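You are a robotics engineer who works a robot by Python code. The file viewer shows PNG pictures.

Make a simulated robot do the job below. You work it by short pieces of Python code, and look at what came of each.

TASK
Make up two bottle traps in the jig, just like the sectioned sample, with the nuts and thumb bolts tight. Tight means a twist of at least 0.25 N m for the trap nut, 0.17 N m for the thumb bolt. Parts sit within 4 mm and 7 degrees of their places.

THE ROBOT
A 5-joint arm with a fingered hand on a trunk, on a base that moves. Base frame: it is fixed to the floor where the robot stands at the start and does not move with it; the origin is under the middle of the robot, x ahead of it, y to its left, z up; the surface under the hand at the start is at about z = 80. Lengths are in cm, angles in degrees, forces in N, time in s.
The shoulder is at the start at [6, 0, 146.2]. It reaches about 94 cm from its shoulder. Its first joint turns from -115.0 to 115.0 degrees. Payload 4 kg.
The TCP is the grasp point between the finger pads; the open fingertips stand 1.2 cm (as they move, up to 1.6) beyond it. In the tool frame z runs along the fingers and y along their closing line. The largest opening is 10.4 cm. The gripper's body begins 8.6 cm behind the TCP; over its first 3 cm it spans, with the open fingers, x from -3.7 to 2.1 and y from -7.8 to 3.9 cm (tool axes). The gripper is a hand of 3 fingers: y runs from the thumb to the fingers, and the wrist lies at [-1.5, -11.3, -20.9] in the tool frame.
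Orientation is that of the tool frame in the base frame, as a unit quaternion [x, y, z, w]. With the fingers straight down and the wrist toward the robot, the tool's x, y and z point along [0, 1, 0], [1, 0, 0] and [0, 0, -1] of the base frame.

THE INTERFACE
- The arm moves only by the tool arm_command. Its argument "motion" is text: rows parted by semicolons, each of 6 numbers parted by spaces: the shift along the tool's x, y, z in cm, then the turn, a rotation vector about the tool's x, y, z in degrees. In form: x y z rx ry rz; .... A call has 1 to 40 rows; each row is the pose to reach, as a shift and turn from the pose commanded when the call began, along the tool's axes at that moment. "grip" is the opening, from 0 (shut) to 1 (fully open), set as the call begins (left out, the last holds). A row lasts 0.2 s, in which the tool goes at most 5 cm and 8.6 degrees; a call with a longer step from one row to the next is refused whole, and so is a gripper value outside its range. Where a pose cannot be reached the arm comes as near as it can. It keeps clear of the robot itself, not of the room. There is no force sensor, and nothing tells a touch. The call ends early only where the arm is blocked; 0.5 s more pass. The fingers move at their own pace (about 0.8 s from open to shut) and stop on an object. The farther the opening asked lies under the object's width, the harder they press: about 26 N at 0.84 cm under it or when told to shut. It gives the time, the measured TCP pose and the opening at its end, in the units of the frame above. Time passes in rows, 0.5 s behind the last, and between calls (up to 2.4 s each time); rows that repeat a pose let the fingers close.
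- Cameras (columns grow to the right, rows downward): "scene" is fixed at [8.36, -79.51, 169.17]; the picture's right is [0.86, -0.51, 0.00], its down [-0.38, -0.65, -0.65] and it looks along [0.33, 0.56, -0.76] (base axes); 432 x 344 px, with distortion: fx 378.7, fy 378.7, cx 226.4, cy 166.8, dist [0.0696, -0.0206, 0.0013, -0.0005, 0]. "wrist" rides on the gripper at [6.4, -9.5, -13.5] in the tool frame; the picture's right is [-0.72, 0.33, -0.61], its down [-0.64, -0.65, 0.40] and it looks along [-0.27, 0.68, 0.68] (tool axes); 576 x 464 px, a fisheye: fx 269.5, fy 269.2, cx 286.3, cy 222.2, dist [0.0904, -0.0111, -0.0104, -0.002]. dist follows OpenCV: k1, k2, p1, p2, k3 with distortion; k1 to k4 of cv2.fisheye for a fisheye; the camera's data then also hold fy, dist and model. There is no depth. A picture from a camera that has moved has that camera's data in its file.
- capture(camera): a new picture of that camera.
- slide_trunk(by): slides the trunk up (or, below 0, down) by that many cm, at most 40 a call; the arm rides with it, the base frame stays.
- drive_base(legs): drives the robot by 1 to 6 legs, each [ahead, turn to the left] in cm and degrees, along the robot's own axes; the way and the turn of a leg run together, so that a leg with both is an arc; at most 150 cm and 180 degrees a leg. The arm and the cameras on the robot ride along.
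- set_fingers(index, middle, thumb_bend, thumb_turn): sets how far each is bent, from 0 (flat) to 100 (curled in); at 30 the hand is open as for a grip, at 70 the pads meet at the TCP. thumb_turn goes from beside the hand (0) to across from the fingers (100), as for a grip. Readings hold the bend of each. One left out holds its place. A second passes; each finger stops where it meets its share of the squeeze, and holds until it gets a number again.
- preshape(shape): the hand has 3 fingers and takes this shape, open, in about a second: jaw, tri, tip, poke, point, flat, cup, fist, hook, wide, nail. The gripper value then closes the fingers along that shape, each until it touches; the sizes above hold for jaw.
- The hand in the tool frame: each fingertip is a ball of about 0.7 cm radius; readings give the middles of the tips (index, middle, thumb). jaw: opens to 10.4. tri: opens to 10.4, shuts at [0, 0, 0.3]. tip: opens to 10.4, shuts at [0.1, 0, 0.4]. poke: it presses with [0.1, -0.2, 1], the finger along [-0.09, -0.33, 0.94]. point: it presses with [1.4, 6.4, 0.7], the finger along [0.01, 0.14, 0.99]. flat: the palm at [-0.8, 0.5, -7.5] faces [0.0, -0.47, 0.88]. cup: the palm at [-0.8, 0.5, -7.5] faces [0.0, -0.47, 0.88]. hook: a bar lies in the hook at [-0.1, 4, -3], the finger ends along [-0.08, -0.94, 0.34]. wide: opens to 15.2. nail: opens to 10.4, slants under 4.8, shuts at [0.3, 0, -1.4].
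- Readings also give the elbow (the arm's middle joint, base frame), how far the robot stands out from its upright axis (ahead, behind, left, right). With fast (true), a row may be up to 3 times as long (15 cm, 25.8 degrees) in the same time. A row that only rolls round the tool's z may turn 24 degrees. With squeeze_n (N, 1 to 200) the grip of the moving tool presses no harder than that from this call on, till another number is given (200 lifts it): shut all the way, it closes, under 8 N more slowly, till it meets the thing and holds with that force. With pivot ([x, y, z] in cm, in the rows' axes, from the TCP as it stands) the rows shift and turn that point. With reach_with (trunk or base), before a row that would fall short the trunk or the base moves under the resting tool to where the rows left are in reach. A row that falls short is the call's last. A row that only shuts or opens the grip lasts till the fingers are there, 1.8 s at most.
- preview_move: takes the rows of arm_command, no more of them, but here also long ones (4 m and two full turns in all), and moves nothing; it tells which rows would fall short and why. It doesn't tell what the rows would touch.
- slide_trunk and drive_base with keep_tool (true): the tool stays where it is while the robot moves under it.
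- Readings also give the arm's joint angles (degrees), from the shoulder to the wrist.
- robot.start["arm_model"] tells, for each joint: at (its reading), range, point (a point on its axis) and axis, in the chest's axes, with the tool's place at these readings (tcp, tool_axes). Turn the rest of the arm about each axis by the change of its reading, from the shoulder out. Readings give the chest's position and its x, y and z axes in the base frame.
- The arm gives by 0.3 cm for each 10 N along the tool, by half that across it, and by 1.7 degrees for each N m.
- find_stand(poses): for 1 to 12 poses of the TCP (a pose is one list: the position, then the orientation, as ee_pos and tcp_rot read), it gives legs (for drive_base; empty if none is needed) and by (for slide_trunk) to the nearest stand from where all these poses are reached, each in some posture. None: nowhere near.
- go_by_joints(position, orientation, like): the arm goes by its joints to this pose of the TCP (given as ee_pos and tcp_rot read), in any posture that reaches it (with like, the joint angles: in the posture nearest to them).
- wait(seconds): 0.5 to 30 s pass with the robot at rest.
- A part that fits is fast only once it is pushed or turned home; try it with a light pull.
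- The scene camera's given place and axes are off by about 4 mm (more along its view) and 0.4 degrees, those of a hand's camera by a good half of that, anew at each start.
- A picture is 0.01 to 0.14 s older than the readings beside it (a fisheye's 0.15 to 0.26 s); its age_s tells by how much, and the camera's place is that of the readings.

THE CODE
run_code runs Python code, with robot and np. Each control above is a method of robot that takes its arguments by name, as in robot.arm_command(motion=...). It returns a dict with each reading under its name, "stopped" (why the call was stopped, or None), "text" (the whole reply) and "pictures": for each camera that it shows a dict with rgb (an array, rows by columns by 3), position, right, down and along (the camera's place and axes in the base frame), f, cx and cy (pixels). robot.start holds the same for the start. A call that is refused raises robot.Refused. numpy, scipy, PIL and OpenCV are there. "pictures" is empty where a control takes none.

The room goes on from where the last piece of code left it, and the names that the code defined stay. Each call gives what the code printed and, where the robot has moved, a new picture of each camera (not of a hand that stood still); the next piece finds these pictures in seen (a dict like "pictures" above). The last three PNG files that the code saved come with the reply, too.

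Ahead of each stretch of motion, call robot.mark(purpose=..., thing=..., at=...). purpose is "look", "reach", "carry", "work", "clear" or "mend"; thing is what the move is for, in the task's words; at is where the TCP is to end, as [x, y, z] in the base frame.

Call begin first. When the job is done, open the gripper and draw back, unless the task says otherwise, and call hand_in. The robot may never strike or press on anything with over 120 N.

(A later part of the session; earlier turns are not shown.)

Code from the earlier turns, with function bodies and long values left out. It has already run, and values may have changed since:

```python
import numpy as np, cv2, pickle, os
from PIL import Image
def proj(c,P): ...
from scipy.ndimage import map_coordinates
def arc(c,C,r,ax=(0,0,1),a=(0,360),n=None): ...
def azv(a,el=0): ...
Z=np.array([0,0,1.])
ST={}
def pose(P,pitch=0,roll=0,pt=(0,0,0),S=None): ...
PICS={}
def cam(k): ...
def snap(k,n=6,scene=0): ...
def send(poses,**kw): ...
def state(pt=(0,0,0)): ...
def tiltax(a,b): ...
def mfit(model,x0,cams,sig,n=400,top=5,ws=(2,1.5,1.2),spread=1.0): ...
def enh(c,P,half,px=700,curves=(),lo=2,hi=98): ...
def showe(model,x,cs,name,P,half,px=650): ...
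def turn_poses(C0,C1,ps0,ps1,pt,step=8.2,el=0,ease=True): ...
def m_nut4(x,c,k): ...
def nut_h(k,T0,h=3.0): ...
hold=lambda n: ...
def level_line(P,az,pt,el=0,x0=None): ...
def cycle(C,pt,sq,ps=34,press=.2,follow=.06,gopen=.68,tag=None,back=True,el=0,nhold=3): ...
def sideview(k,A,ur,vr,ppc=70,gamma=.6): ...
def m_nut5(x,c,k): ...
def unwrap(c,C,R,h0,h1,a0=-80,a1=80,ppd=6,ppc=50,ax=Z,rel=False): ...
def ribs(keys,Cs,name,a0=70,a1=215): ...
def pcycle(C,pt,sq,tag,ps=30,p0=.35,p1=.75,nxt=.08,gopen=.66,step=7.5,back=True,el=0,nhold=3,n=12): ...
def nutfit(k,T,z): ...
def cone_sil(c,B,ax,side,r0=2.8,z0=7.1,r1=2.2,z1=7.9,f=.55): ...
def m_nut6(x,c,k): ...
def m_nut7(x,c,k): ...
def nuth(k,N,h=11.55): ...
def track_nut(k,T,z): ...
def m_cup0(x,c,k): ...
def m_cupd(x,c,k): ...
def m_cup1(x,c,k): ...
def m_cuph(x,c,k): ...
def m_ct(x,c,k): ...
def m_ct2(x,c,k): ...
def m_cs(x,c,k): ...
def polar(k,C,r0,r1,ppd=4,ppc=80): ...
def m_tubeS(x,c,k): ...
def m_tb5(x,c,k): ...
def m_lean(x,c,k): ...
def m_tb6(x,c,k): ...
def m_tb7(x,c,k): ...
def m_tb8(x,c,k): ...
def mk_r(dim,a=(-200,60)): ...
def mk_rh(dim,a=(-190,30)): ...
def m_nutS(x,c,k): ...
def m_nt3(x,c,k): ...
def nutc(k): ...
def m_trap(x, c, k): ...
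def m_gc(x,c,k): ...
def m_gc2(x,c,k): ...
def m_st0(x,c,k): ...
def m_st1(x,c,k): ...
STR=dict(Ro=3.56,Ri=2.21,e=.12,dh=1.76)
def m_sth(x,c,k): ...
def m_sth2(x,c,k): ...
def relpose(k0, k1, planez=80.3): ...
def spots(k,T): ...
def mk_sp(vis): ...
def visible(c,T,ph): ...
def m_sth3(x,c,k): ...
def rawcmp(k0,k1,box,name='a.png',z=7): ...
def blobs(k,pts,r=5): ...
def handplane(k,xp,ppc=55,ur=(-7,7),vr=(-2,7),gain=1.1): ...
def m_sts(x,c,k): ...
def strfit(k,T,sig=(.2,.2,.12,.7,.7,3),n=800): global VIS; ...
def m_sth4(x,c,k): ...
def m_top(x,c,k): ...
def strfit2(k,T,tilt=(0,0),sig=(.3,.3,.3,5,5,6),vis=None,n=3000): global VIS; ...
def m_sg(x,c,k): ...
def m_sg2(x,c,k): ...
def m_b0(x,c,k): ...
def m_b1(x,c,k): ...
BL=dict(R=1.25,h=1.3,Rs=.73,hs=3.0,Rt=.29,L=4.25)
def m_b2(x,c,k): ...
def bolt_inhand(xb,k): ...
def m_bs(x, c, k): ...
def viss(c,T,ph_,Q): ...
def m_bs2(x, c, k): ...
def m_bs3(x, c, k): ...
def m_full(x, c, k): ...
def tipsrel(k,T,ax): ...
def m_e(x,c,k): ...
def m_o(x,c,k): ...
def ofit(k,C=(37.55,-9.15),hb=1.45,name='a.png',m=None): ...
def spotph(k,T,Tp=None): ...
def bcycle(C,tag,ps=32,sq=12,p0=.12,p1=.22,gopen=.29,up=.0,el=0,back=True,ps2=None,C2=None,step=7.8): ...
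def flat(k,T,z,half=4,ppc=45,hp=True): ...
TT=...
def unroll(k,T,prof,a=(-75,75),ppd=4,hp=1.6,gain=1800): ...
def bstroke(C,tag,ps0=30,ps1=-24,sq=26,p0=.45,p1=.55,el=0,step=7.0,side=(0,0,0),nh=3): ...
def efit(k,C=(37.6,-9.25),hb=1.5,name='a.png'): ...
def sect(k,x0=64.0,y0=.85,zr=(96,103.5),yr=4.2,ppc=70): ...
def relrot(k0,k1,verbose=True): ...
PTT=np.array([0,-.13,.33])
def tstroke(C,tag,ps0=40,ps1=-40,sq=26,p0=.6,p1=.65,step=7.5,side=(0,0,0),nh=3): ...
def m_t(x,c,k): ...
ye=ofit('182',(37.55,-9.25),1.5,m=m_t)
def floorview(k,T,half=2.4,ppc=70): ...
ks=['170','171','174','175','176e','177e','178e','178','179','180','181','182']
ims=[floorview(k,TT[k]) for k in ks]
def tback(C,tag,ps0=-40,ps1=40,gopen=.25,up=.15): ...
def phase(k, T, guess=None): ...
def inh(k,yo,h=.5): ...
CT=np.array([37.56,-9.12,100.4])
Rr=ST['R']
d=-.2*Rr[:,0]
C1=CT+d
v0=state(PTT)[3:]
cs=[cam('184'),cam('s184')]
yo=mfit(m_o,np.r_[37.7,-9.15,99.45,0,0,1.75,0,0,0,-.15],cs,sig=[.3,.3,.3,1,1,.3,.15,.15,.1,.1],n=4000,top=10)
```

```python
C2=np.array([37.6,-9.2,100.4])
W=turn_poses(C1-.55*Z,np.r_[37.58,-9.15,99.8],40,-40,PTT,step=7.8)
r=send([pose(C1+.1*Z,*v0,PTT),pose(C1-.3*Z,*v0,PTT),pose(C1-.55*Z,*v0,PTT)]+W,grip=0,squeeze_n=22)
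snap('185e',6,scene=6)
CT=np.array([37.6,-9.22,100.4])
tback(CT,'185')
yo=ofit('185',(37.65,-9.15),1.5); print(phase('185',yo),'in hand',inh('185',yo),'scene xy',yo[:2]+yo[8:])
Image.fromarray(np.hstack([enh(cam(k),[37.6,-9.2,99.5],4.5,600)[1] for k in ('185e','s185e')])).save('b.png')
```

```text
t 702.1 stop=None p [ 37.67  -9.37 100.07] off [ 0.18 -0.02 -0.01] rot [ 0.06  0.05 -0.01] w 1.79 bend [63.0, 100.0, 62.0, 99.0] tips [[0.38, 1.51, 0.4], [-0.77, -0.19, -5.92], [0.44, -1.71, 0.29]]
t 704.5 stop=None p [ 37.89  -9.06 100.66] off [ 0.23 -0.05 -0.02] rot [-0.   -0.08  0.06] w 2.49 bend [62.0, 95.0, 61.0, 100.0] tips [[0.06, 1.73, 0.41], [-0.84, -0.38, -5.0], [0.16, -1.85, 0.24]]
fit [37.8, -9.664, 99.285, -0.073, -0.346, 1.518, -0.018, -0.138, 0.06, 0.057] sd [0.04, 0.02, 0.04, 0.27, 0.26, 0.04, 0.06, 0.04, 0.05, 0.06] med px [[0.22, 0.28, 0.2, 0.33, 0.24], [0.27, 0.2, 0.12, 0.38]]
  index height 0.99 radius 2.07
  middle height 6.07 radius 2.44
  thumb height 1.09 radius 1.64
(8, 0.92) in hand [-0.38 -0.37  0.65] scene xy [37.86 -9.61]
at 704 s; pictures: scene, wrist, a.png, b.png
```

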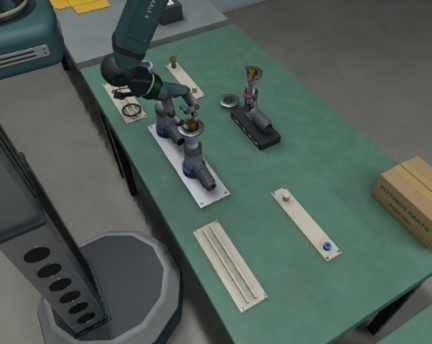

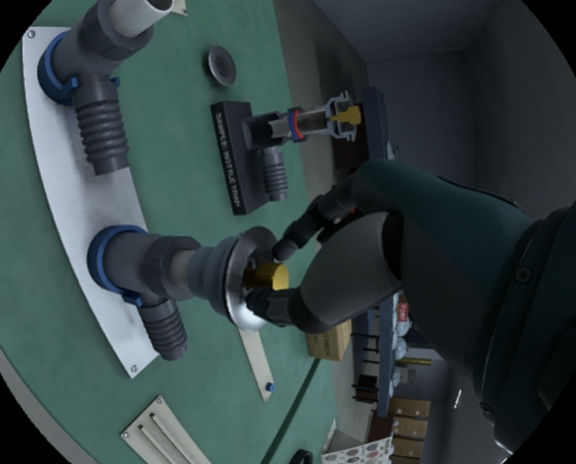

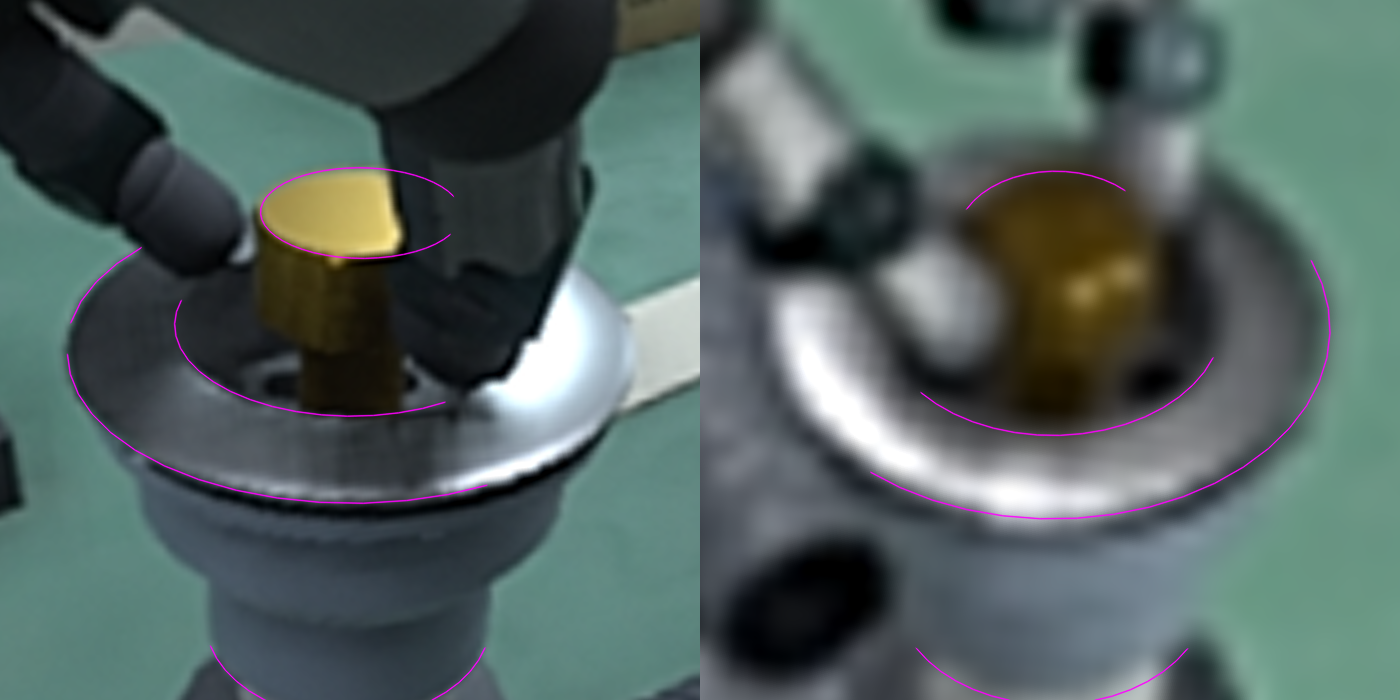

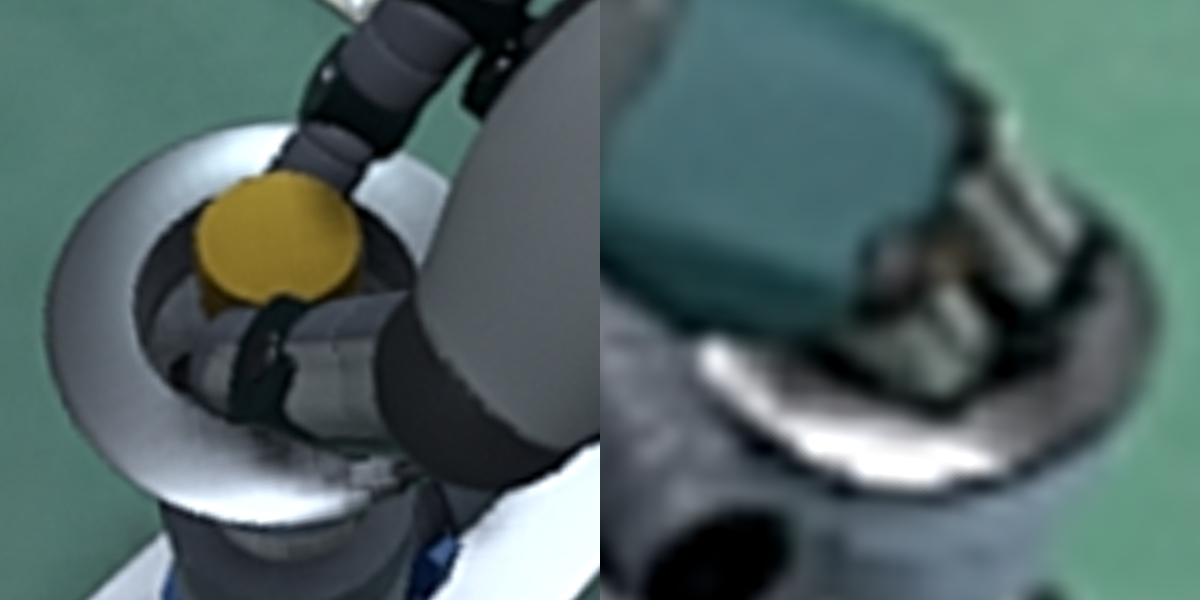

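```python
import warnings; warnings.filterwarnings('ignore')
NOM=np.array([37.65,-9.32])   # trap axis as the fixed camera sees it
def tcycle(tag,sxy,zc=100.42,p0=.55,p1=.62,sq=22,ps=40,nom=None,gopen=.29,hb=1.5,nh=3):
    nom=NOM if nom is None else nom
    Ca=np.r_[np.array(sxy)+[-.15,.06],zc]; Cb=np.r_[nom+[-.08,.18],zc]; v0=state(PTT)[3:]
    W=turn_poses(Ca-p0*Z,Cb-p1*Z,ps,-ps,PTT,step=8)
    r=send([pose(Ca,*v0,PTT)]*nh+[pose(Ca-p0*.7*Z,*v0,PTT)]+W,grip=0,squeeze_n=sq)
    snap(tag+'e',4,scene=0)
    tback(np.r_[nom+[-.15,.06],zc],tag,-ps,ps,gopen=gopen)
    yo=ofit(tag,nom+[.05,.15],hb); s_=yo[:2]+yo[8:]
    print(tag,'height %.3f'%yo[5],'phase',phase(tag,yo),'in hand',inh(tag,yo),'scene xy',s_); return yo,s_
sxy=yo[:2]+yo[8:]
for tag in ('186','187','188'):
    yo,sxy=tcycle(tag,sxy)
    if np.linalg.norm(sxy-NOM)>.55: print('LEAN'); break
```

```text
t 708.6 stop=None p [ 37.55  -9.34 100.2 ] off [0.07 0.01 0.13] rot [-0.08  0.19  0.23] w 1.95 bend [63.0, 100.0, 62.0, 100.0] tips [[0.13, 1.63, 0.34], [-0.92, -0.18, -5.92], [0.11, -1.67, 0.29]]
t 710.9 stop=None p [ 37.69  -8.94 100.57] off [ 0.13  0.11 -0.13] rot [0.17 0.24 0.03] w 3.21 bend [58.0, 93.0, 58.0, 100.0] tips [[-0.01, 2.24, 0.41], [-0.89, -0.4, -4.65], [0.03, -2.3, 0.31]]
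fit [37.687, -9.059, 99.228, -0.488, 0.577, 1.519, 0.102, -0.156, -0.032, -0.171] sd [0.04, 0.02, 0.04, 0.25, 0.33, 0.04, 0.06, 0.03, 0.05, 0.06] med px [[0.16, 0.16, 0.24, 0.14, 0.63], [0.15, 0.13, 0.15, 0.23]]
  index height 0.98 radius 2.29
  middle height 5.80 radius 1.71
  thumb height 1.08 radius 2.25
186 height 1.519 phase (57, 0.82) in hand [-0.07 -0.01  0.42] scene xy [37.65 -9.23]
t 714.9 stop=None p [ 37.5   -9.25 100.05] off [ 0.02  0.09 -0.03] rot [0.08 0.15 0.23] w 2.21 bend [64.0, 100.0, 61.0, 100.0] tips [[0.03, 1.44, 0.27], [-0.8, -0.28, -5.88], [0.22, -1.71, 0.18]]
t 717.4 stop=None p [ 37.55  -8.97 100.54] off [-0.01  0.08 -0.16] rot [ 0.17 -0.16  0.13] w 2.92 bend [62.0, 100.0, 58.0, 100.0] tips [[0.0, 1.84, 0.29], [-0.8, -0.28, -5.88], [0.15, -2.06, 0.19]]
fit [37.653, -9.015, 99.112, -0.32, 0.594, 1.455, 0.062, -0.116, 0.001, -0.158] sd [0.04, 0.02, 0.04, 0.25, 0.31, 0.04, 0.06, 0.03, 0.05, 0.06] med px [[0.26, 0.07, 0.19, 0.27, 0.28], [0.08, 0.1, 0.09, 0.2]]
  index height 1.18 radius 1.76
  middle height 6.89 radius 2.40
  thumb height 1.18 radius 2.14
187 height 1.455 phase (58, 0.59) in hand [0.08 0.09 0.51] scene xy [37.65 -9.17]
t 721.5 stop=None p [ 37.49  -9.36 100.11] off [ 0.01 -0.02  0.03] rot [-0.06  0.25  0.19] w 1.89 bend [63.0, 100.0, 62.0, 100.0] tips [[-0.05, 1.64, 0.35], [-0.92, -0.28, -5.89], [0.39, -1.69, 0.29]]
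t 723.9 stop=None p [ 37.66  -8.94 100.64] off [ 0.1   0.11 -0.06] rot [-0.19 -0.04  0.19] w 3.11 bend [58.0, 95.0, 58.0, 100.0] tips [[-0.03, 2.23, 0.44], [-0.83, -0.58, -5.0], [-0.06, -2.3, 0.31]]
fit [37.702, -9.099, 99.249, -0.054, 0.042, 1.471, 0.082, -0.156, -0.061, -0.156] sd [0.04, 0.02, 0.04, 0.26, 0.38, 0.04, 0.06, 0.03, 0.05, 0.06] med px [[0.2, 0.16, 0.24, 0.17, 0.74], [0.11, 0.14, 0.12, 0.2]]
  index height 1.03 radius 2.25
  middle height 6.09 radius 2.15
  thumb height 1.16 radius 2.28
188 height 1.471 phase (58, 0.56) in hand [-0.07  0.    0.53] scene xy [37.64 -9.26]
at 724 s; pictures: scene, wrist, a.png
```

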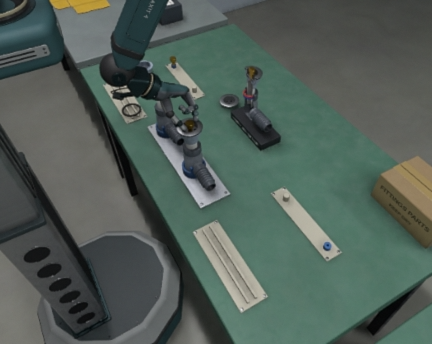

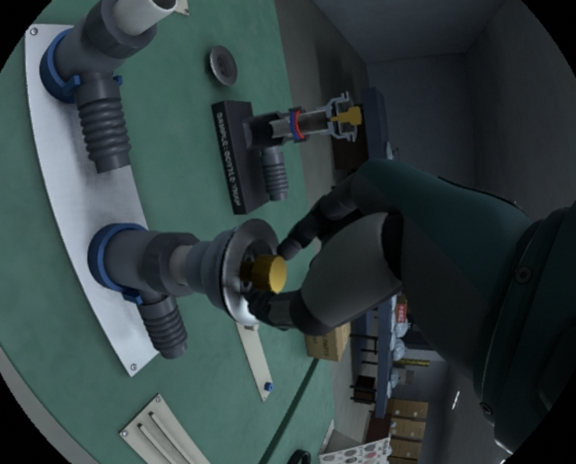

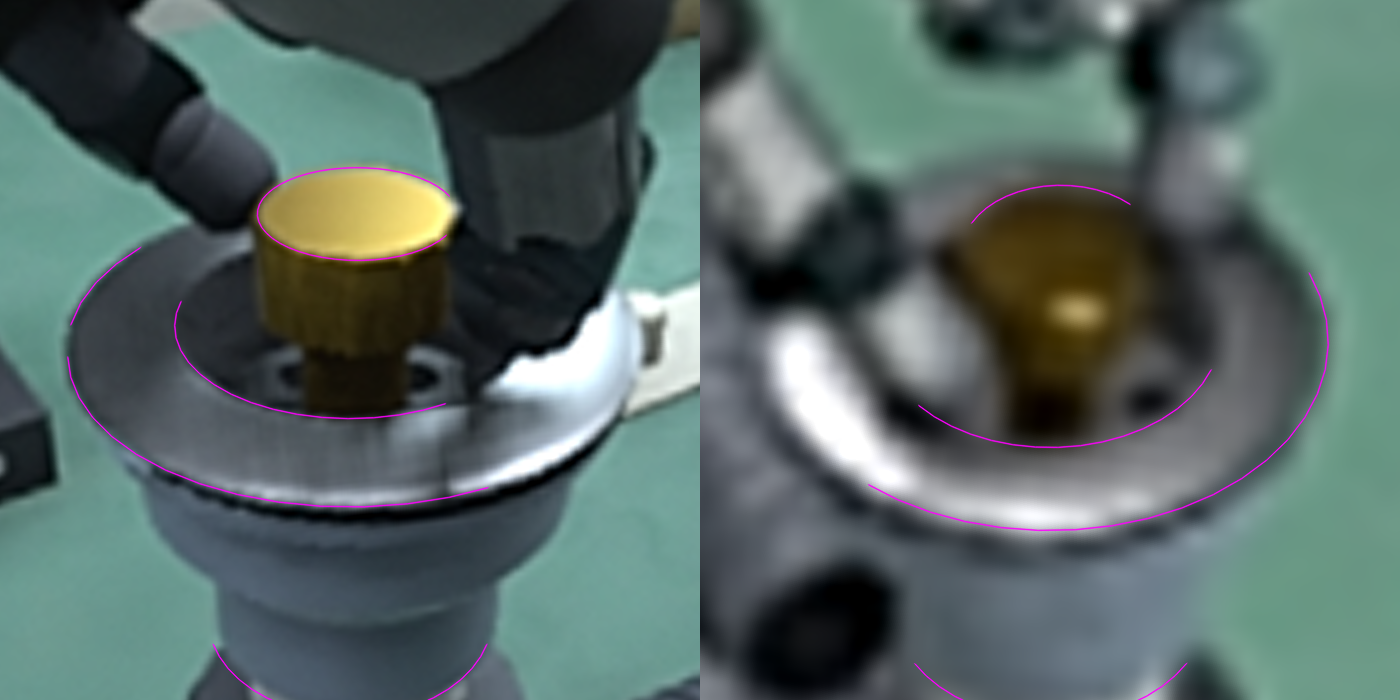

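```python
zc=100.38; hb=1.45
for tag in ('189','190','191','192','193'):
    yo,sxy=tcycle(tag,(sxy+NOM)/2,zc=zc,hb=hb); zc-=.02; hb=yo[5]-.02
    if np.linalg.norm(sxy-NOM)>.55 or yo[5]<1.27: print('STOP'); break
```

```text
t 728.1 stop=None p [ 37.68  -9.36 100.1 ] off [ 0.2  -0.02  0.06] rot [ 0.17  0.08 -0.01] w 1.86 bend [64.0, 100.0, 63.0, 100.0] tips [[-0.06, 1.51, 0.28], [-0.93, -0.21, -5.94], [0.28, -1.57, 0.16]]
t 730.6 stop=None p [ 37.64  -9.01 100.58] off [ 0.08  0.04 -0.08] rot [ 0.07 -0.12  0.05] w 2.92 bend [59.0, 98.0, 58.0, 100.0] tips [[-0.06, 2.15, 0.4], [-0.92, -0.32, -5.5], [0.23, -2.21, 0.37]]
fit [37.709, -9.201, 99.227, -0.242, 0.281, 1.434, 0.029, -0.105, -0.067, -0.13] sd [0.04, 0.02, 0.04, 0.24, 0.27, 0.04, 0.06, 0.03, 0.05, 0.06] med px [[0.28, 0.24, 0.25, 0.18, 0.2], [0.11, 0.14, 0.13, 0.29]]
  index height 1.04 radius 2.16
  middle height 6.54 radius 2.27
  thumb height 0.92 radius 2.21
189 height 1.434 phase (40, 0.74) in hand [-0.04 -0.02  0.52] scene xy [37.64 -9.33]
t 735.1 stop=None p [ 37.55  -9.28 100.23] off [0.07 0.06 0.21] rot [ 0.06 -0.25  0.24] w 1.73 bend [64.0, 100.0, 63.0, 100.0] tips [[-0.08, 1.45, 0.36], [-0.82, -0.19, -5.73], [0.33, -1.67, 0.33]]
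t 737.5 stop=None p [ 37.67  -9.02 100.47] off [ 0.11  0.03 -0.17] rot [-0.15  0.07  0.23] w 3.13 bend [58.0, 93.0, 58.0, 100.0] tips [[0.02, 2.27, 0.45], [-0.85, -0.49, -4.75], [-0.05, -2.24, 0.28]]
fit [37.671, -9.179, 99.236, -0.326, 0.654, 1.432, 0.048, -0.124, -0.057, -0.111] sd [0.04, 0.02, 0.04, 0.26, 0.36, 0.04, 0.06, 0.03, 0.05, 0.06] med px [[0.16, 0.11, 0.17, 0.14, 0.61], [0.13, 0.1, 0.17, 0.28]]
  index height 0.83 radius 2.33
  middle height 5.75 radius 1.88
  thumb height 1.03 radius 2.18
190 height 1.432 phase (41, 0.56) in hand [-0.07 -0.06  0.4 ] scene xy [37.61 -9.29]
t 742.3 stop=None p [ 37.42  -9.35 100.18] off [-0.06 -0.01  0.18] rot [-0.1  -0.06  0.19] w 1.00 bend [68.0, 93.0, 72.0, 100.0] tips [[0.21, 1.14, 0.25], [-0.85, -0.49, -4.75], [-0.42, 0.17, 0.03]]
t 744.8 stop=None p [ 37.59  -8.96 100.41] off [ 0.03  0.09 -0.21] rot [-0.07  0.18  0.28] w 3.19 bend [58.0, 93.0, 57.0, 100.0] tips [[0.02, 2.17, 0.42], [-0.85, -0.49, -4.75], [-0.06, -2.49, 0.28]]
fit [37.66, -9.295, 99.286, -0.348, 0.168, 1.416, 0.073, -0.007, -0.025, -0.162] sd [0.04, 0.02, 0.04, 0.23, 0.25, 0.04, 0.06, 0.03, 0.05, 0.06] med px [[0.11, 0.25, 0.16, 0.22, 0.09], [0.08, 0.22, 0.28, 0.44]]
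  index height 0.74 radius 2.23
  middle height 5.63 radius 2.10
  thumb height 0.94 radius 2.43
191 height 1.416 phase (44, 0.77) in hand [-0.2   0.01  0.37] scene xy [37.64 -9.46]
t 748.9 stop=None p [ 37.65  -9.43 100.04] off [ 0.17 -0.08  0.06] rot [-0.01  0.25  0.37] w 2.05 bend [64.0, 100.0, 62.0, 100.0] tips [[0.12, 1.49, 0.31], [-0.7, -0.18, -5.89], [0.11, -1.68, 0.21]]
t 751.3 stop=None p [ 37.66  -9.01 100.39] off [ 0.1   0.04 -0.21] rot [-0.04 -0.01  0.17] w 2.96 bend [57.0, 94.0, 57.0, 100.0] tips [[-0.01, 2.12, 0.39], [-0.89, -0.27, -4.92], [-0.06, -2.26, 0.32]]
fit [37.734, -9.079, 99.195, -0.688, 0.393, 1.397, 0.097, -0.121, -0.082, -0.156] sd [0.04, 0.02, 0.04, 0.25, 0.28, 0.04, 0.06, 0.03, 0.06, 0.06] med px [[0.34, 0.08, 0.22, 0.27, 0.21], [0.14, 0.23, 0.22, 0.23]]
  index height 0.85 radius 2.09
  middle height 5.88 radius 1.86
  thumb height 0.97 radius 2.30
192 height 1.397 phase (42, 0.62) in hand [-0.04  0.08  0.37] scene xy [37.65 -9.23]
t 755.4 stop=None p [37.48 -9.33 99.99] off [-0.    0.01  0.03] rot [-0.22  0.06  0.44] w 1.67 bend [63.0, 100.0, 61.0, 100.0] tips [[0.14, 1.51, 0.41], [-0.72, -0.12, -5.86], [0.23, -1.7, 0.28]]
t 757.9 stop=None p [ 37.72  -8.85 100.49] off [ 0.16  0.2  -0.09] rot [ 0.14 -0.    0.09] w 2.90 bend [57.0, 93.0, 58.0, 100.0] tips [[-0.04, 2.29, 0.4], [-0.96, -0.37, -4.73], [0.07, -2.34, 0.24]]
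fit [37.708, -9.115, 99.219, 0.04, -0.194, 1.377, 0.065, -0.11, -0.076, -0.142] sd [0.04, 0.02, 0.03, 0.23, 0.25, 0.04, 0.06, 0.03, 0.05, 0.06] med px [[0.26, 0.11, 0.15, 0.32, 0.11], [0.14, 0.11, 0.18, 0.27]]
  index height 0.95 radius 2.40
  middle height 5.80 radius 1.92
  thumb height 1.03 radius 2.24
193 height 1.377 phase (20, 0.79) in hand [-0.11 -0.09  0.53] scene xy [37.63 -9.26]
at 758 s; pictures: scene, wrist, a.png
```

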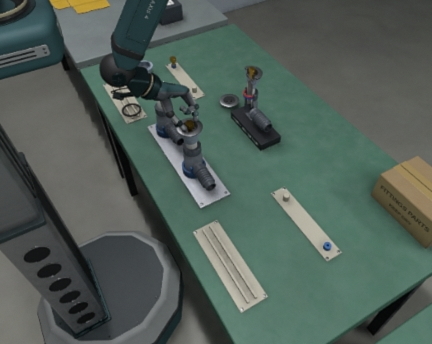

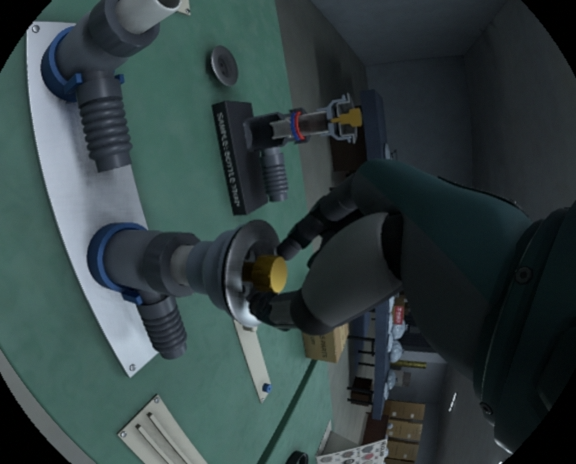

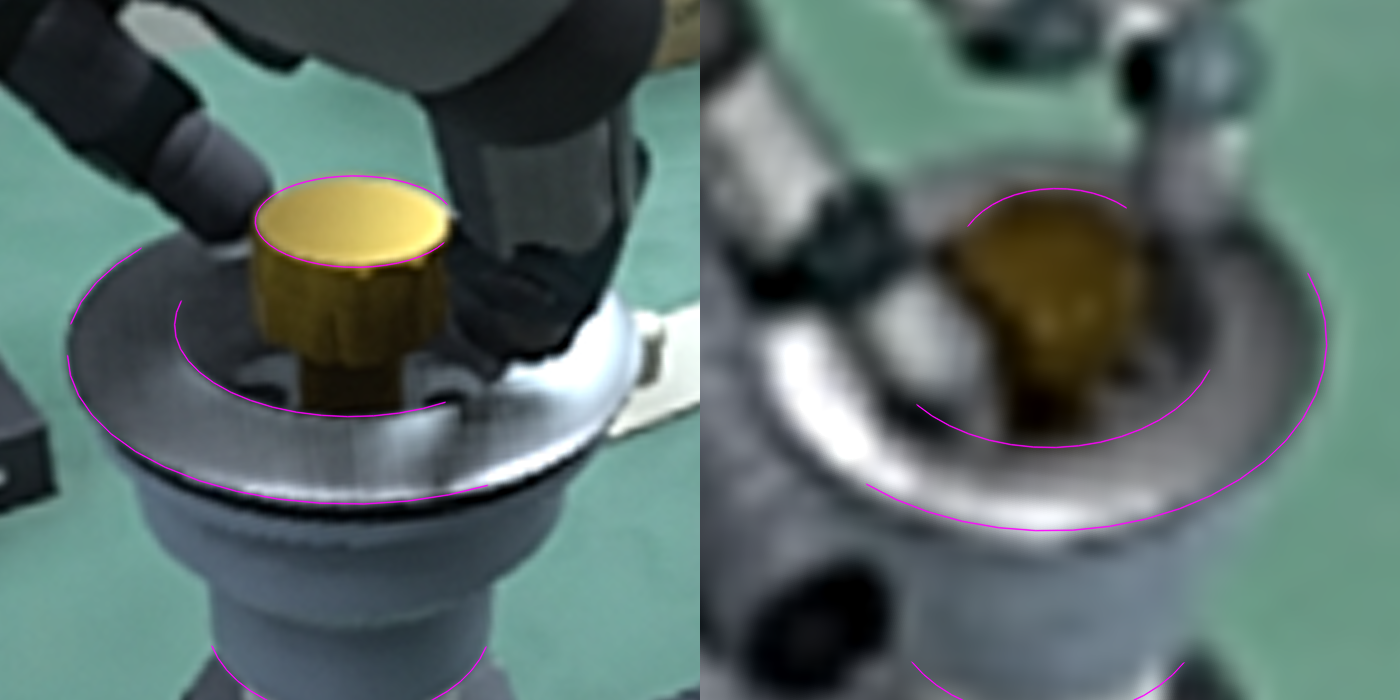

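```python
ks=['185e','186e','187e','188e','189e','190e','191e','192e','193e']
ims=[]
for k in ks:
    st=PICS[k]['st']; im=enh(cam(k),st['p']+st['R']@PTT,4,420,curves=[st['p']+st['R']@np.array(t) for t in (st['fingertips'][0],st['fingertips'][2])])[1]; im=np.ascontiguousarray(im); cv2.putText(im,k,(5,20),0,.7,(255,255,255),2); ims.append(im)
Image.fromarray(np.vstack([np.hstack(ims[i:i+3]) for i in (0,3,6)])).save('a.png')
def m_te(x,c,k):
    T=np.array(x[:3]); Tp=T+x[3]*Z; R=BL['R']
    return [arc(c,Tp-.05*Z,R-.03,a=(-300,-60)),arc(c,T-.12*Z,3.55,a=(-165,-90)),arc(c,T-.2*Z,3.55,a=(-80,10)),arc(c,T,STR['Ri'],a=(-125,-50))]
for k in ks:
    st=PICS[k]['st']; yy=mfit(m_te,np.r_[37.65,-9.2,99.24,1.4],[cam(k)],sig=[.5,.5,.04,.15],n=1500,top=5); q=st['R'].T@(np.r_[yy[:2],(st['p']+st['R']@PTT)[2]]-st['p']); print(k,'axis in hand',q,'ball height',round((st['p']+st['R']@PTT)[2]-yy[2],2))
```

```text
fit [37.991, -9.099, 99.246, 1.588] sd [0.02, 0.02, 0.03, 0.03] med px [[0.22, 0.11, 0.34, 0.3]]
185e axis in hand [ 0.2  -0.07  0.46] ball height 0.55
fit [37.668, -9.248, 99.246, 1.563] sd [0.02, 0.02, 0.04, 0.03] med px [[0.32, 0.68, 0.23, 0.16]]
186e axis in hand [-0.03 -0.02  0.31] ball height 0.68
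fit [38.134, -9.035, 99.243, 1.512] sd [0.02, 0.02, 0.03, 0.03] med px [[0.24, 0.15, 0.29, 0.35]]
187e axis in hand [0.4  0.15 0.59] ball height 0.53
fit [37.873, -9.168, 99.249, 1.49] sd [0.02, 0.02, 0.04, 0.03] med px [[0.27, 0.46, 0.35, 0.28]]
188e axis in hand [0.21 0.04 0.46] ball height 0.58
fit [38.306, -9.018, 99.244, 1.475] sd [0.02, 0.02, 0.04, 0.03] med px [[0.31, 0.18, 0.55, 0.15]]
189e axis in hand [0.44 0.03 0.62] ball height 0.58
fit [38.199, -8.999, 99.249, 1.457] sd [0.02, 0.02, 0.04, 0.04] med px [[0.26, 0.22, 0.29, 0.3]]
190e axis in hand [0.43 0.09 0.62] ball height 0.71
fit [37.705, -10.421, 99.247, 1.572] sd [0.02, 0.03, 0.04, 0.05] med px [[0.4, 0.49, 0.42, 0.78]]
191e axis in hand [-0.41  1.06  0.06] ball height 0.66
fit [37.841, -9.112, 99.23, 1.439] sd [0.02, 0.02, 0.04, 0.04] med px [[0.37, 0.1, 0.23, 0.17]]
192e axis in hand [ 0.12 -0.17  0.41] ball height 0.53
fit [37.671, -9.157, 99.233, 1.368] sd [0.02, 0.02, 0.04, 0.03] med px [[0.35, 0.17, 0.21, 0.53]]
193e axis in hand [ 0.06 -0.05  0.37] ball height 0.48
at 758 s; pictures: a.png
```

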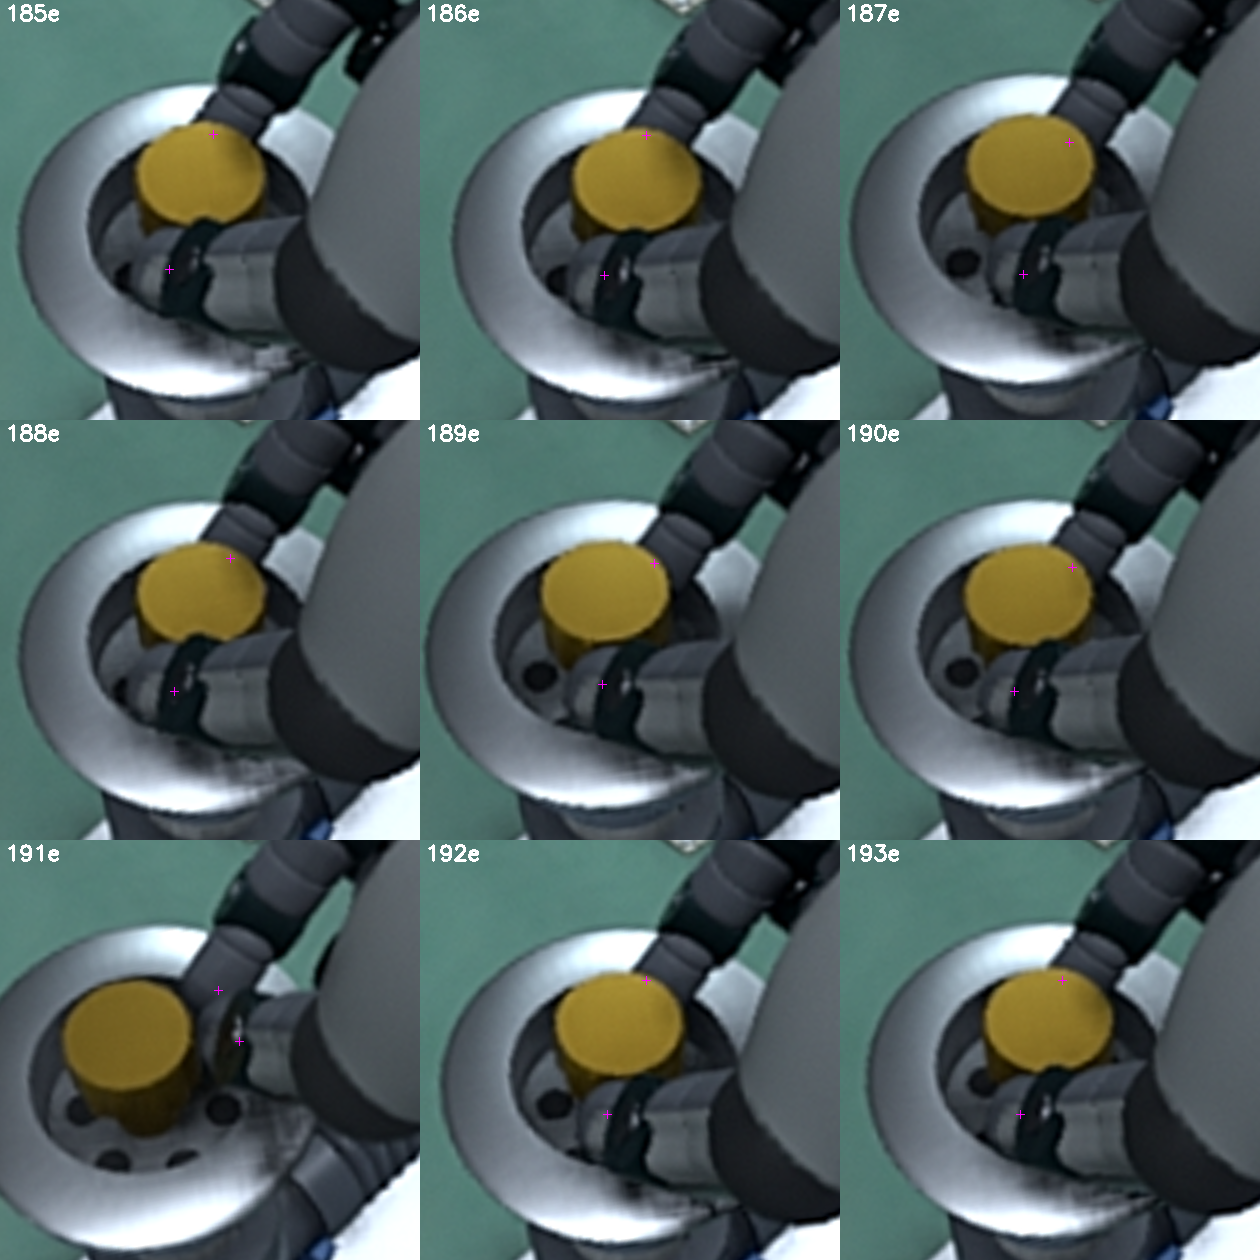

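```python
def tcycle(tag,sxy,zc=100.3,p0=.5,p1=.55,sq=20,ps=40,pe=-36,nom=None,gopen=.29,hb=1.5,nh=2,bias=(.07,.27),back=True):
    nom=NOM if nom is None else nom
    Ca=np.r_[np.array(sxy)+[-.15,.06],zc]; Cb=np.r_[nom+bias,zc]; v0=state(PTT)[3:]
    W=turn_poses(Ca-p0*Z,Cb-p1*Z,ps,pe,PTT,step=8.2)
    r=send([pose(Ca,*v0,PTT)]*(nh+1)+[pose(Ca-p0*.7*Z,*v0,PTT)]+W,grip=0,squeeze_n=sq)
    snap(tag+'e',4,scene=0); w=r['gripper_width']
    tback(np.r_[nom+[-.15,.06],zc],tag,pe,ps,gopen=gopen)
    yo=ofit(tag,nom+[.05,.15],hb); s_=yo[:2]+yo[8:]
    print('==',tag,'height %.3f'%yo[5],'phase',phase(tag,yo),'in hand',inh(tag,yo),'scene xy',s_,'w',w); return yo,s_
zc=100.3
for tag in ('194','195','196','197'):
    yo,sxy=tcycle(tag,(sxy+NOM)/2,zc=zc,hb=hb); zc-=.015; hb=yo[5]-.02
    if np.linalg.norm(sxy-NOM)>.55 or yo[5]<1.25: print('STOP'); break
```

```text
t 762.4 stop=None p [37.71 -9.34 99.88] off [ 0.05 -0.09 -0.16] rot [0.19 0.22 0.09] w 0.47 bend [71.0, 95.0, 68.0, 100.0] tips [[0.34, 0.36, 0.26], [-0.93, -0.51, -4.98], [0.08, -0.82, 0.26]]
t 765.3 stop=None p [ 37.73  -9.1  100.37] off [ 0.17 -0.05 -0.21] rot [-0.05  0.02  0.17] w 3.16 bend [57.0, 93.0, 58.0, 100.0] tips [[0.0, 2.32, 0.46], [-0.87, -0.41, -4.68], [-0.07, -2.4, 0.32]]
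fit [37.648, -9.152, 99.174, -0.536, -0.206, 1.363, 0.119, -0.06, -0.013, -0.175] sd [0.04, 0.02, 0.03, 0.23, 0.26, 0.04, 0.06, 0.03, 0.05, 0.06] med px [[0.17, 0.15, 0.44, 0.2, 0.18], [0.11, 0.13, 0.21, 0.23]]
  index height 0.78 radius 2.43
  middle height 5.64 radius 1.76
  thumb height 0.98 radius 2.30
== 194 height 1.363 phase (6, 0.84) in hand [ 0.08 -0.02  0.34] scene xy [37.64 -9.33] w 0.47
t 769.7 stop=None p [ 37.76  -9.33 100.14] off [ 0.1  -0.08  0.12] rot [0.08 0.13 0.11] w 1.90 bend [64.0, 100.0, 62.0, 100.0] tips [[-0.01, 1.52, 0.41], [-0.81, -0.28, -5.89], [-0.01, -1.69, 0.23]]
t 772.1 stop=None p [ 37.51  -8.99 100.43] off [-0.05  0.06 -0.14] rot [-0.09 -0.25  0.15] w 3.15 bend [58.0, 95.0, 58.0, 100.0] tips [[0.01, 2.2, 0.43], [-0.92, -0.42, -5.02], [-0.05, -2.29, 0.33]]
fit [37.66, -9.1, 99.201, -0.585, 0.544, 1.349, 0.127, -0.145, -0.104, -0.124] sd [0.04, 0.02, 0.04, 0.25, 0.36, 0.04, 0.06, 0.04, 0.05, 0.06] med px [[0.27, 0.06, 0.47, 0.28, 0.52], [0.19, 0.24, 0.31, 0.18]]
  index height 0.85 radius 2.11
  middle height 6.00 radius 2.01
  thumb height 0.98 radius 2.38
== 195 height 1.349 phase (6, 0.94) in hand [-0.08  0.16  0.5 ] scene xy [37.56 -9.22] w 1.9
t 776.0 stop=None p [ 37.71  -9.24 100.13] off [0.05 0.01 0.12] rot [-0.01  0.03  0.14] w 2.01 bend [64.0, 100.0, 61.0, 100.0] tips [[-0.05, 1.43, 0.32], [-0.87, -0.29, -5.81], [0.09, -1.71, 0.21]]
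t 778.4 stop=None p [ 37.67  -9.07 100.48] off [ 0.11 -0.02 -0.07] rot [0.09 0.16 0.  ] w 3.18 bend [58.0, 95.0, 57.0, 100.0] tips [[-0.05, 2.21, 0.36], [-0.9, -0.36, -5.11], [0.0, -2.38, 0.31]]
fit [37.629, -9.1, 99.218, -0.589, 0.458, 1.332, 0.122, -0.136, -0.075, -0.14] sd [0.04, 0.02, 0.04, 0.25, 0.27, 0.04, 0.06, 0.04, 0.05, 0.06] med px [[0.33, 0.25, 0.34, 0.13, 0.15], [0.17, 0.3, 0.39, 0.18]]
  index height 0.96 radius 2.28
  middle height 6.11 radius 1.87
  thumb height 1.02 radius 2.33
== 196 height 1.332 phase (11, 0.76) in hand [0.08 0.01 0.46] scene xy [37.55 -9.24] w 2.01
t 782.2 stop=None p [ 37.66  -9.17 100.03] off [-0.    0.08  0.04] rot [0.04 0.15 0.31] w 2.13 bend [65.0, 100.0, 62.0, 100.0] tips [[0.22, 1.5, 0.29], [-0.76, -0.22, -5.9], [0.09, -1.69, 0.32]]
t 784.7 stop=None p [ 37.83  -9.19 100.51] off [ 0.27 -0.14 -0.03] rot [ 0.15 -0.15  0.07] w 3.17 bend [58.0, 94.0, 58.0, 100.0] tips [[0.02, 2.19, 0.39], [-0.93, -0.41, -4.78], [0.06, -2.35, 0.31]]
fit [37.635, -9.259, 99.227, -0.961, 1.106, 1.346, 0.079, -0.13, -0.087, -0.073] sd [0.04, 0.02, 0.04, 0.23, 0.25, 0.04, 0.07, 0.04, 0.06, 0.06] med px [[0.37, 0.13, 0.24, 0.13, 0.18], [0.2, 0.32, 0.28, 0.41]]
  index height 0.92 radius 2.42
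  middle height 5.88 radius 1.57
  thumb height 0.99 radius 2.14
== 197 height 1.346 phase (2, 0.62) in hand [ 0.13 -0.19  0.44] scene xy [37.55 -9.33] w 2.13
at 785 s; pictures: scene, wrist, a.png
```

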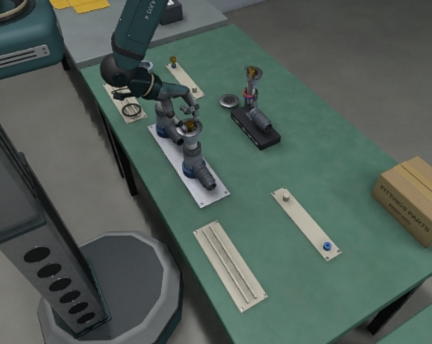

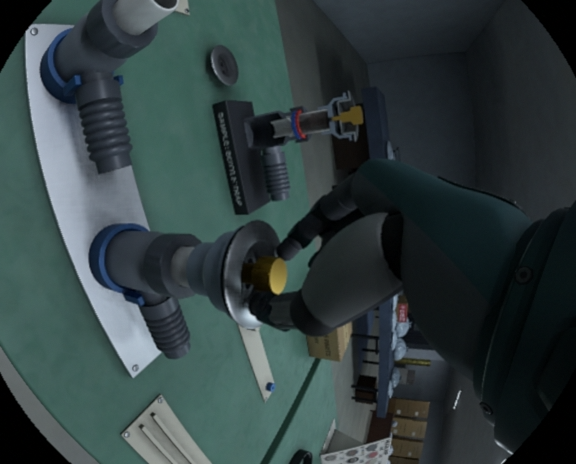

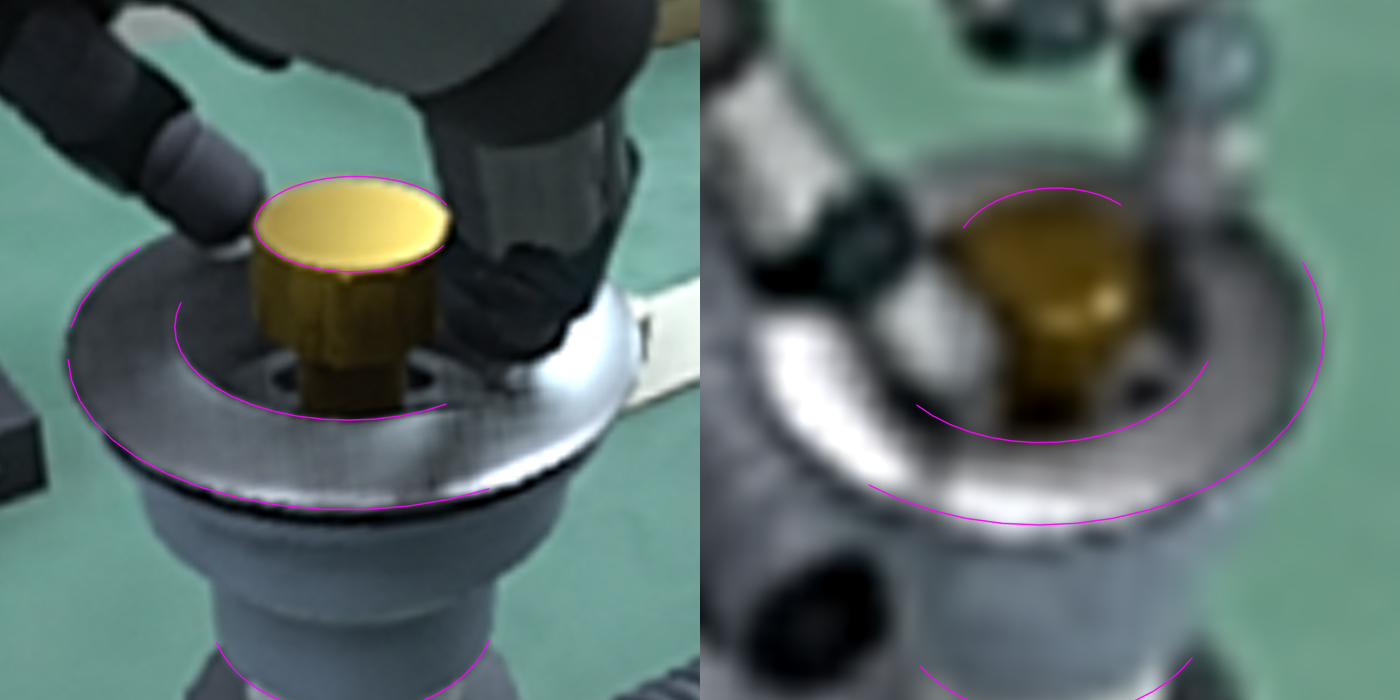

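```python
NOM=np.array([37.6,-9.28]); zc=100.25
for tag in ('198','199','200','201'):
    yo,sxy=tcycle(tag,(sxy+NOM)/2,zc=zc,hb=hb,sq=17,p0=.45,p1=.5,bias=(.1,.25)); zc-=.015; hb=yo[5]-.02
    if np.linalg.norm(sxy-NOM)>.55 or yo[5]<1.22: print('STOP'); break
```

```text
t 789.1 stop=None p [ 37.68  -9.22 100.14] off [0.04 0.01 0.1 ] rot [0.05 0.12 0.24] w 2.17 bend [63.0, 100.0, 61.0, 100.0] tips [[-0.01, 1.64, 0.3], [-0.81, -0.19, -5.94], [0.09, -1.61, 0.3]]
t 791.6 stop=None p [ 37.6   -8.98 100.43] off [ 0.09  0.03 -0.1 ] rot [ 0.12 -0.16  0.05] w 3.13 bend [60.0, 100.0, 57.0, 100.0] tips [[-0.06, 1.98, 0.27], [-0.93, -0.34, -5.78], [0.08, -2.06, 0.12]]
fit [37.572, -9.183, 99.209, -0.669, 0.646, 1.3, 0.073, -0.117, -0.088, -0.124] sd [0.04, 0.02, 0.03, 0.24, 0.26, 0.04, 0.06, 0.04, 0.05, 0.06] med px [[0.42, 0.16, 0.18, 0.18, 0.14], [0.17, 0.16, 0.12, 0.41]]
  index height 1.01 radius 2.09
  middle height 6.67 radius 2.33
  thumb height 1.09 radius 1.96
== 198 height 1.300 phase (58, 0.47) in hand [-0.04 -0.08  0.52] scene xy [37.48 -9.31] w 2.17
t 795.5 stop=None p [ 37.73  -9.16 100.07] off [0.09 0.07 0.05] rot [0.07 0.16 0.13] w 1.86 bend [64.0, 100.0, 62.0, 100.0] tips [[0.0, 1.38, 0.39], [-0.81, -0.31, -5.77], [-0.13, -1.84, 0.27]]
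t 798.0 stop=None p [ 37.44  -8.94 100.43] off [-0.07  0.07 -0.09] rot [ 0.12 -0.02 -0.1 ] w 3.16 bend [57.0, 93.0, 58.0, 100.0] tips [[0.03, 2.32, 0.42], [-0.93, -0.46, -4.7], [0.01, -2.29, 0.26]]
fit [37.687, -9.143, 99.249, -0.434, 0.007, 1.3, 0.084, -0.145, -0.104, -0.126] sd [0.04, 0.02, 0.04, 0.25, 0.36, 0.04, 0.06, 0.04, 0.06, 0.06] med px [[0.2, 0.06, 0.24, 0.16, 0.49], [0.15, 0.26, 0.19, 0.21]]
  index height 0.79 radius 2.17
  middle height 5.68 radius 2.02
  thumb height 0.97 radius 2.44
== 199 height 1.300 phase (45, 0.33) in hand [-0.18  0.18  0.56] scene xy [37.58 -9.27] w 1.86
t 801.8 stop=None p [ 37.71  -9.17 100.08] off [0.07 0.06 0.07] rot [-0.05  0.03  0.29] w 2.03 bend [64.0, 100.0, 62.0, 100.0] tips [[0.18, 1.5, 0.37], [-0.75, -0.12, -5.86], [0.08, -1.75, 0.2]]
t 804.2 stop=None p [ 37.64  -8.96 100.52] off [0.13 0.05 0.02] rot [ 0.01 -0.08  0.11] w 3.09 bend [60.0, 99.0, 58.0, 100.0] tips [[0.08, 2.0, 0.37], [-0.8, -0.31, -5.67], [0.06, -2.23, 0.24]]
fit [37.601, -8.981, 99.152, -0.202, 0.541, 1.295, 0.048, -0.152, -0.025, -0.172] sd [0.05, 0.02, 0.04, 0.26, 0.33, 0.04, 0.06, 0.04, 0.05, 0.06] med px [[0.11, 0.1, 0.28, 0.16, 0.8], [0.2, 0.16, 0.16, 0.23]]
  index height 1.01 radius 2.05
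  middle height 6.64 radius 2.25
  thumb height 1.13 radius 2.19
== 200 height 1.295 phase (42, 0.51) in hand [ 0.17 -0.06  0.57] scene xy [37.58 -9.15] w 2.03
t 808.1 stop=None p [ 37.65  -9.25 100.15] off [ 0.01 -0.02  0.16] rot [-0.19  0.11  0.27] w 1.96 bend [63.0, 100.0, 62.0, 100.0] tips [[0.0, 1.56, 0.38], [-0.96, -0.27, -5.96], [-0.13, -1.66, 0.27]]
t 810.6 stop=None p [ 37.65  -8.96 100.29] off [ 0.14  0.05 -0.2 ] rot [ 0.28  0.01 -0.06] w 2.96 bend [59.0, 100.0, 58.0, 100.0] tips [[0.05, 2.13, 0.34], [-0.92, -0.36, -5.74], [-0.18, -2.25, 0.16]]
fit [37.585, -9.087, 99.22, -0.204, 0.33, 1.239, 0.094, -0.178, -0.051, -0.147] sd [0.04, 0.02, 0.04, 0.23, 0.28, 0.04, 0.06, 0.04, 0.05, 0.06] med px [[0.33, 0.35, 0.16, 0.18, 0.17], [0.21, 0.12, 0.17, 0.21]]
  index height 0.75 radius 2.24
  middle height 6.46 radius 2.27
  thumb height 1.03 radius 2.15
== 201 height 1.239 phase (19, 0.92) in hand [-0.08 -0.09  0.43] scene xy [37.53 -9.23] w 1.96
at 811 s; pictures: scene, wrist, a.png
```

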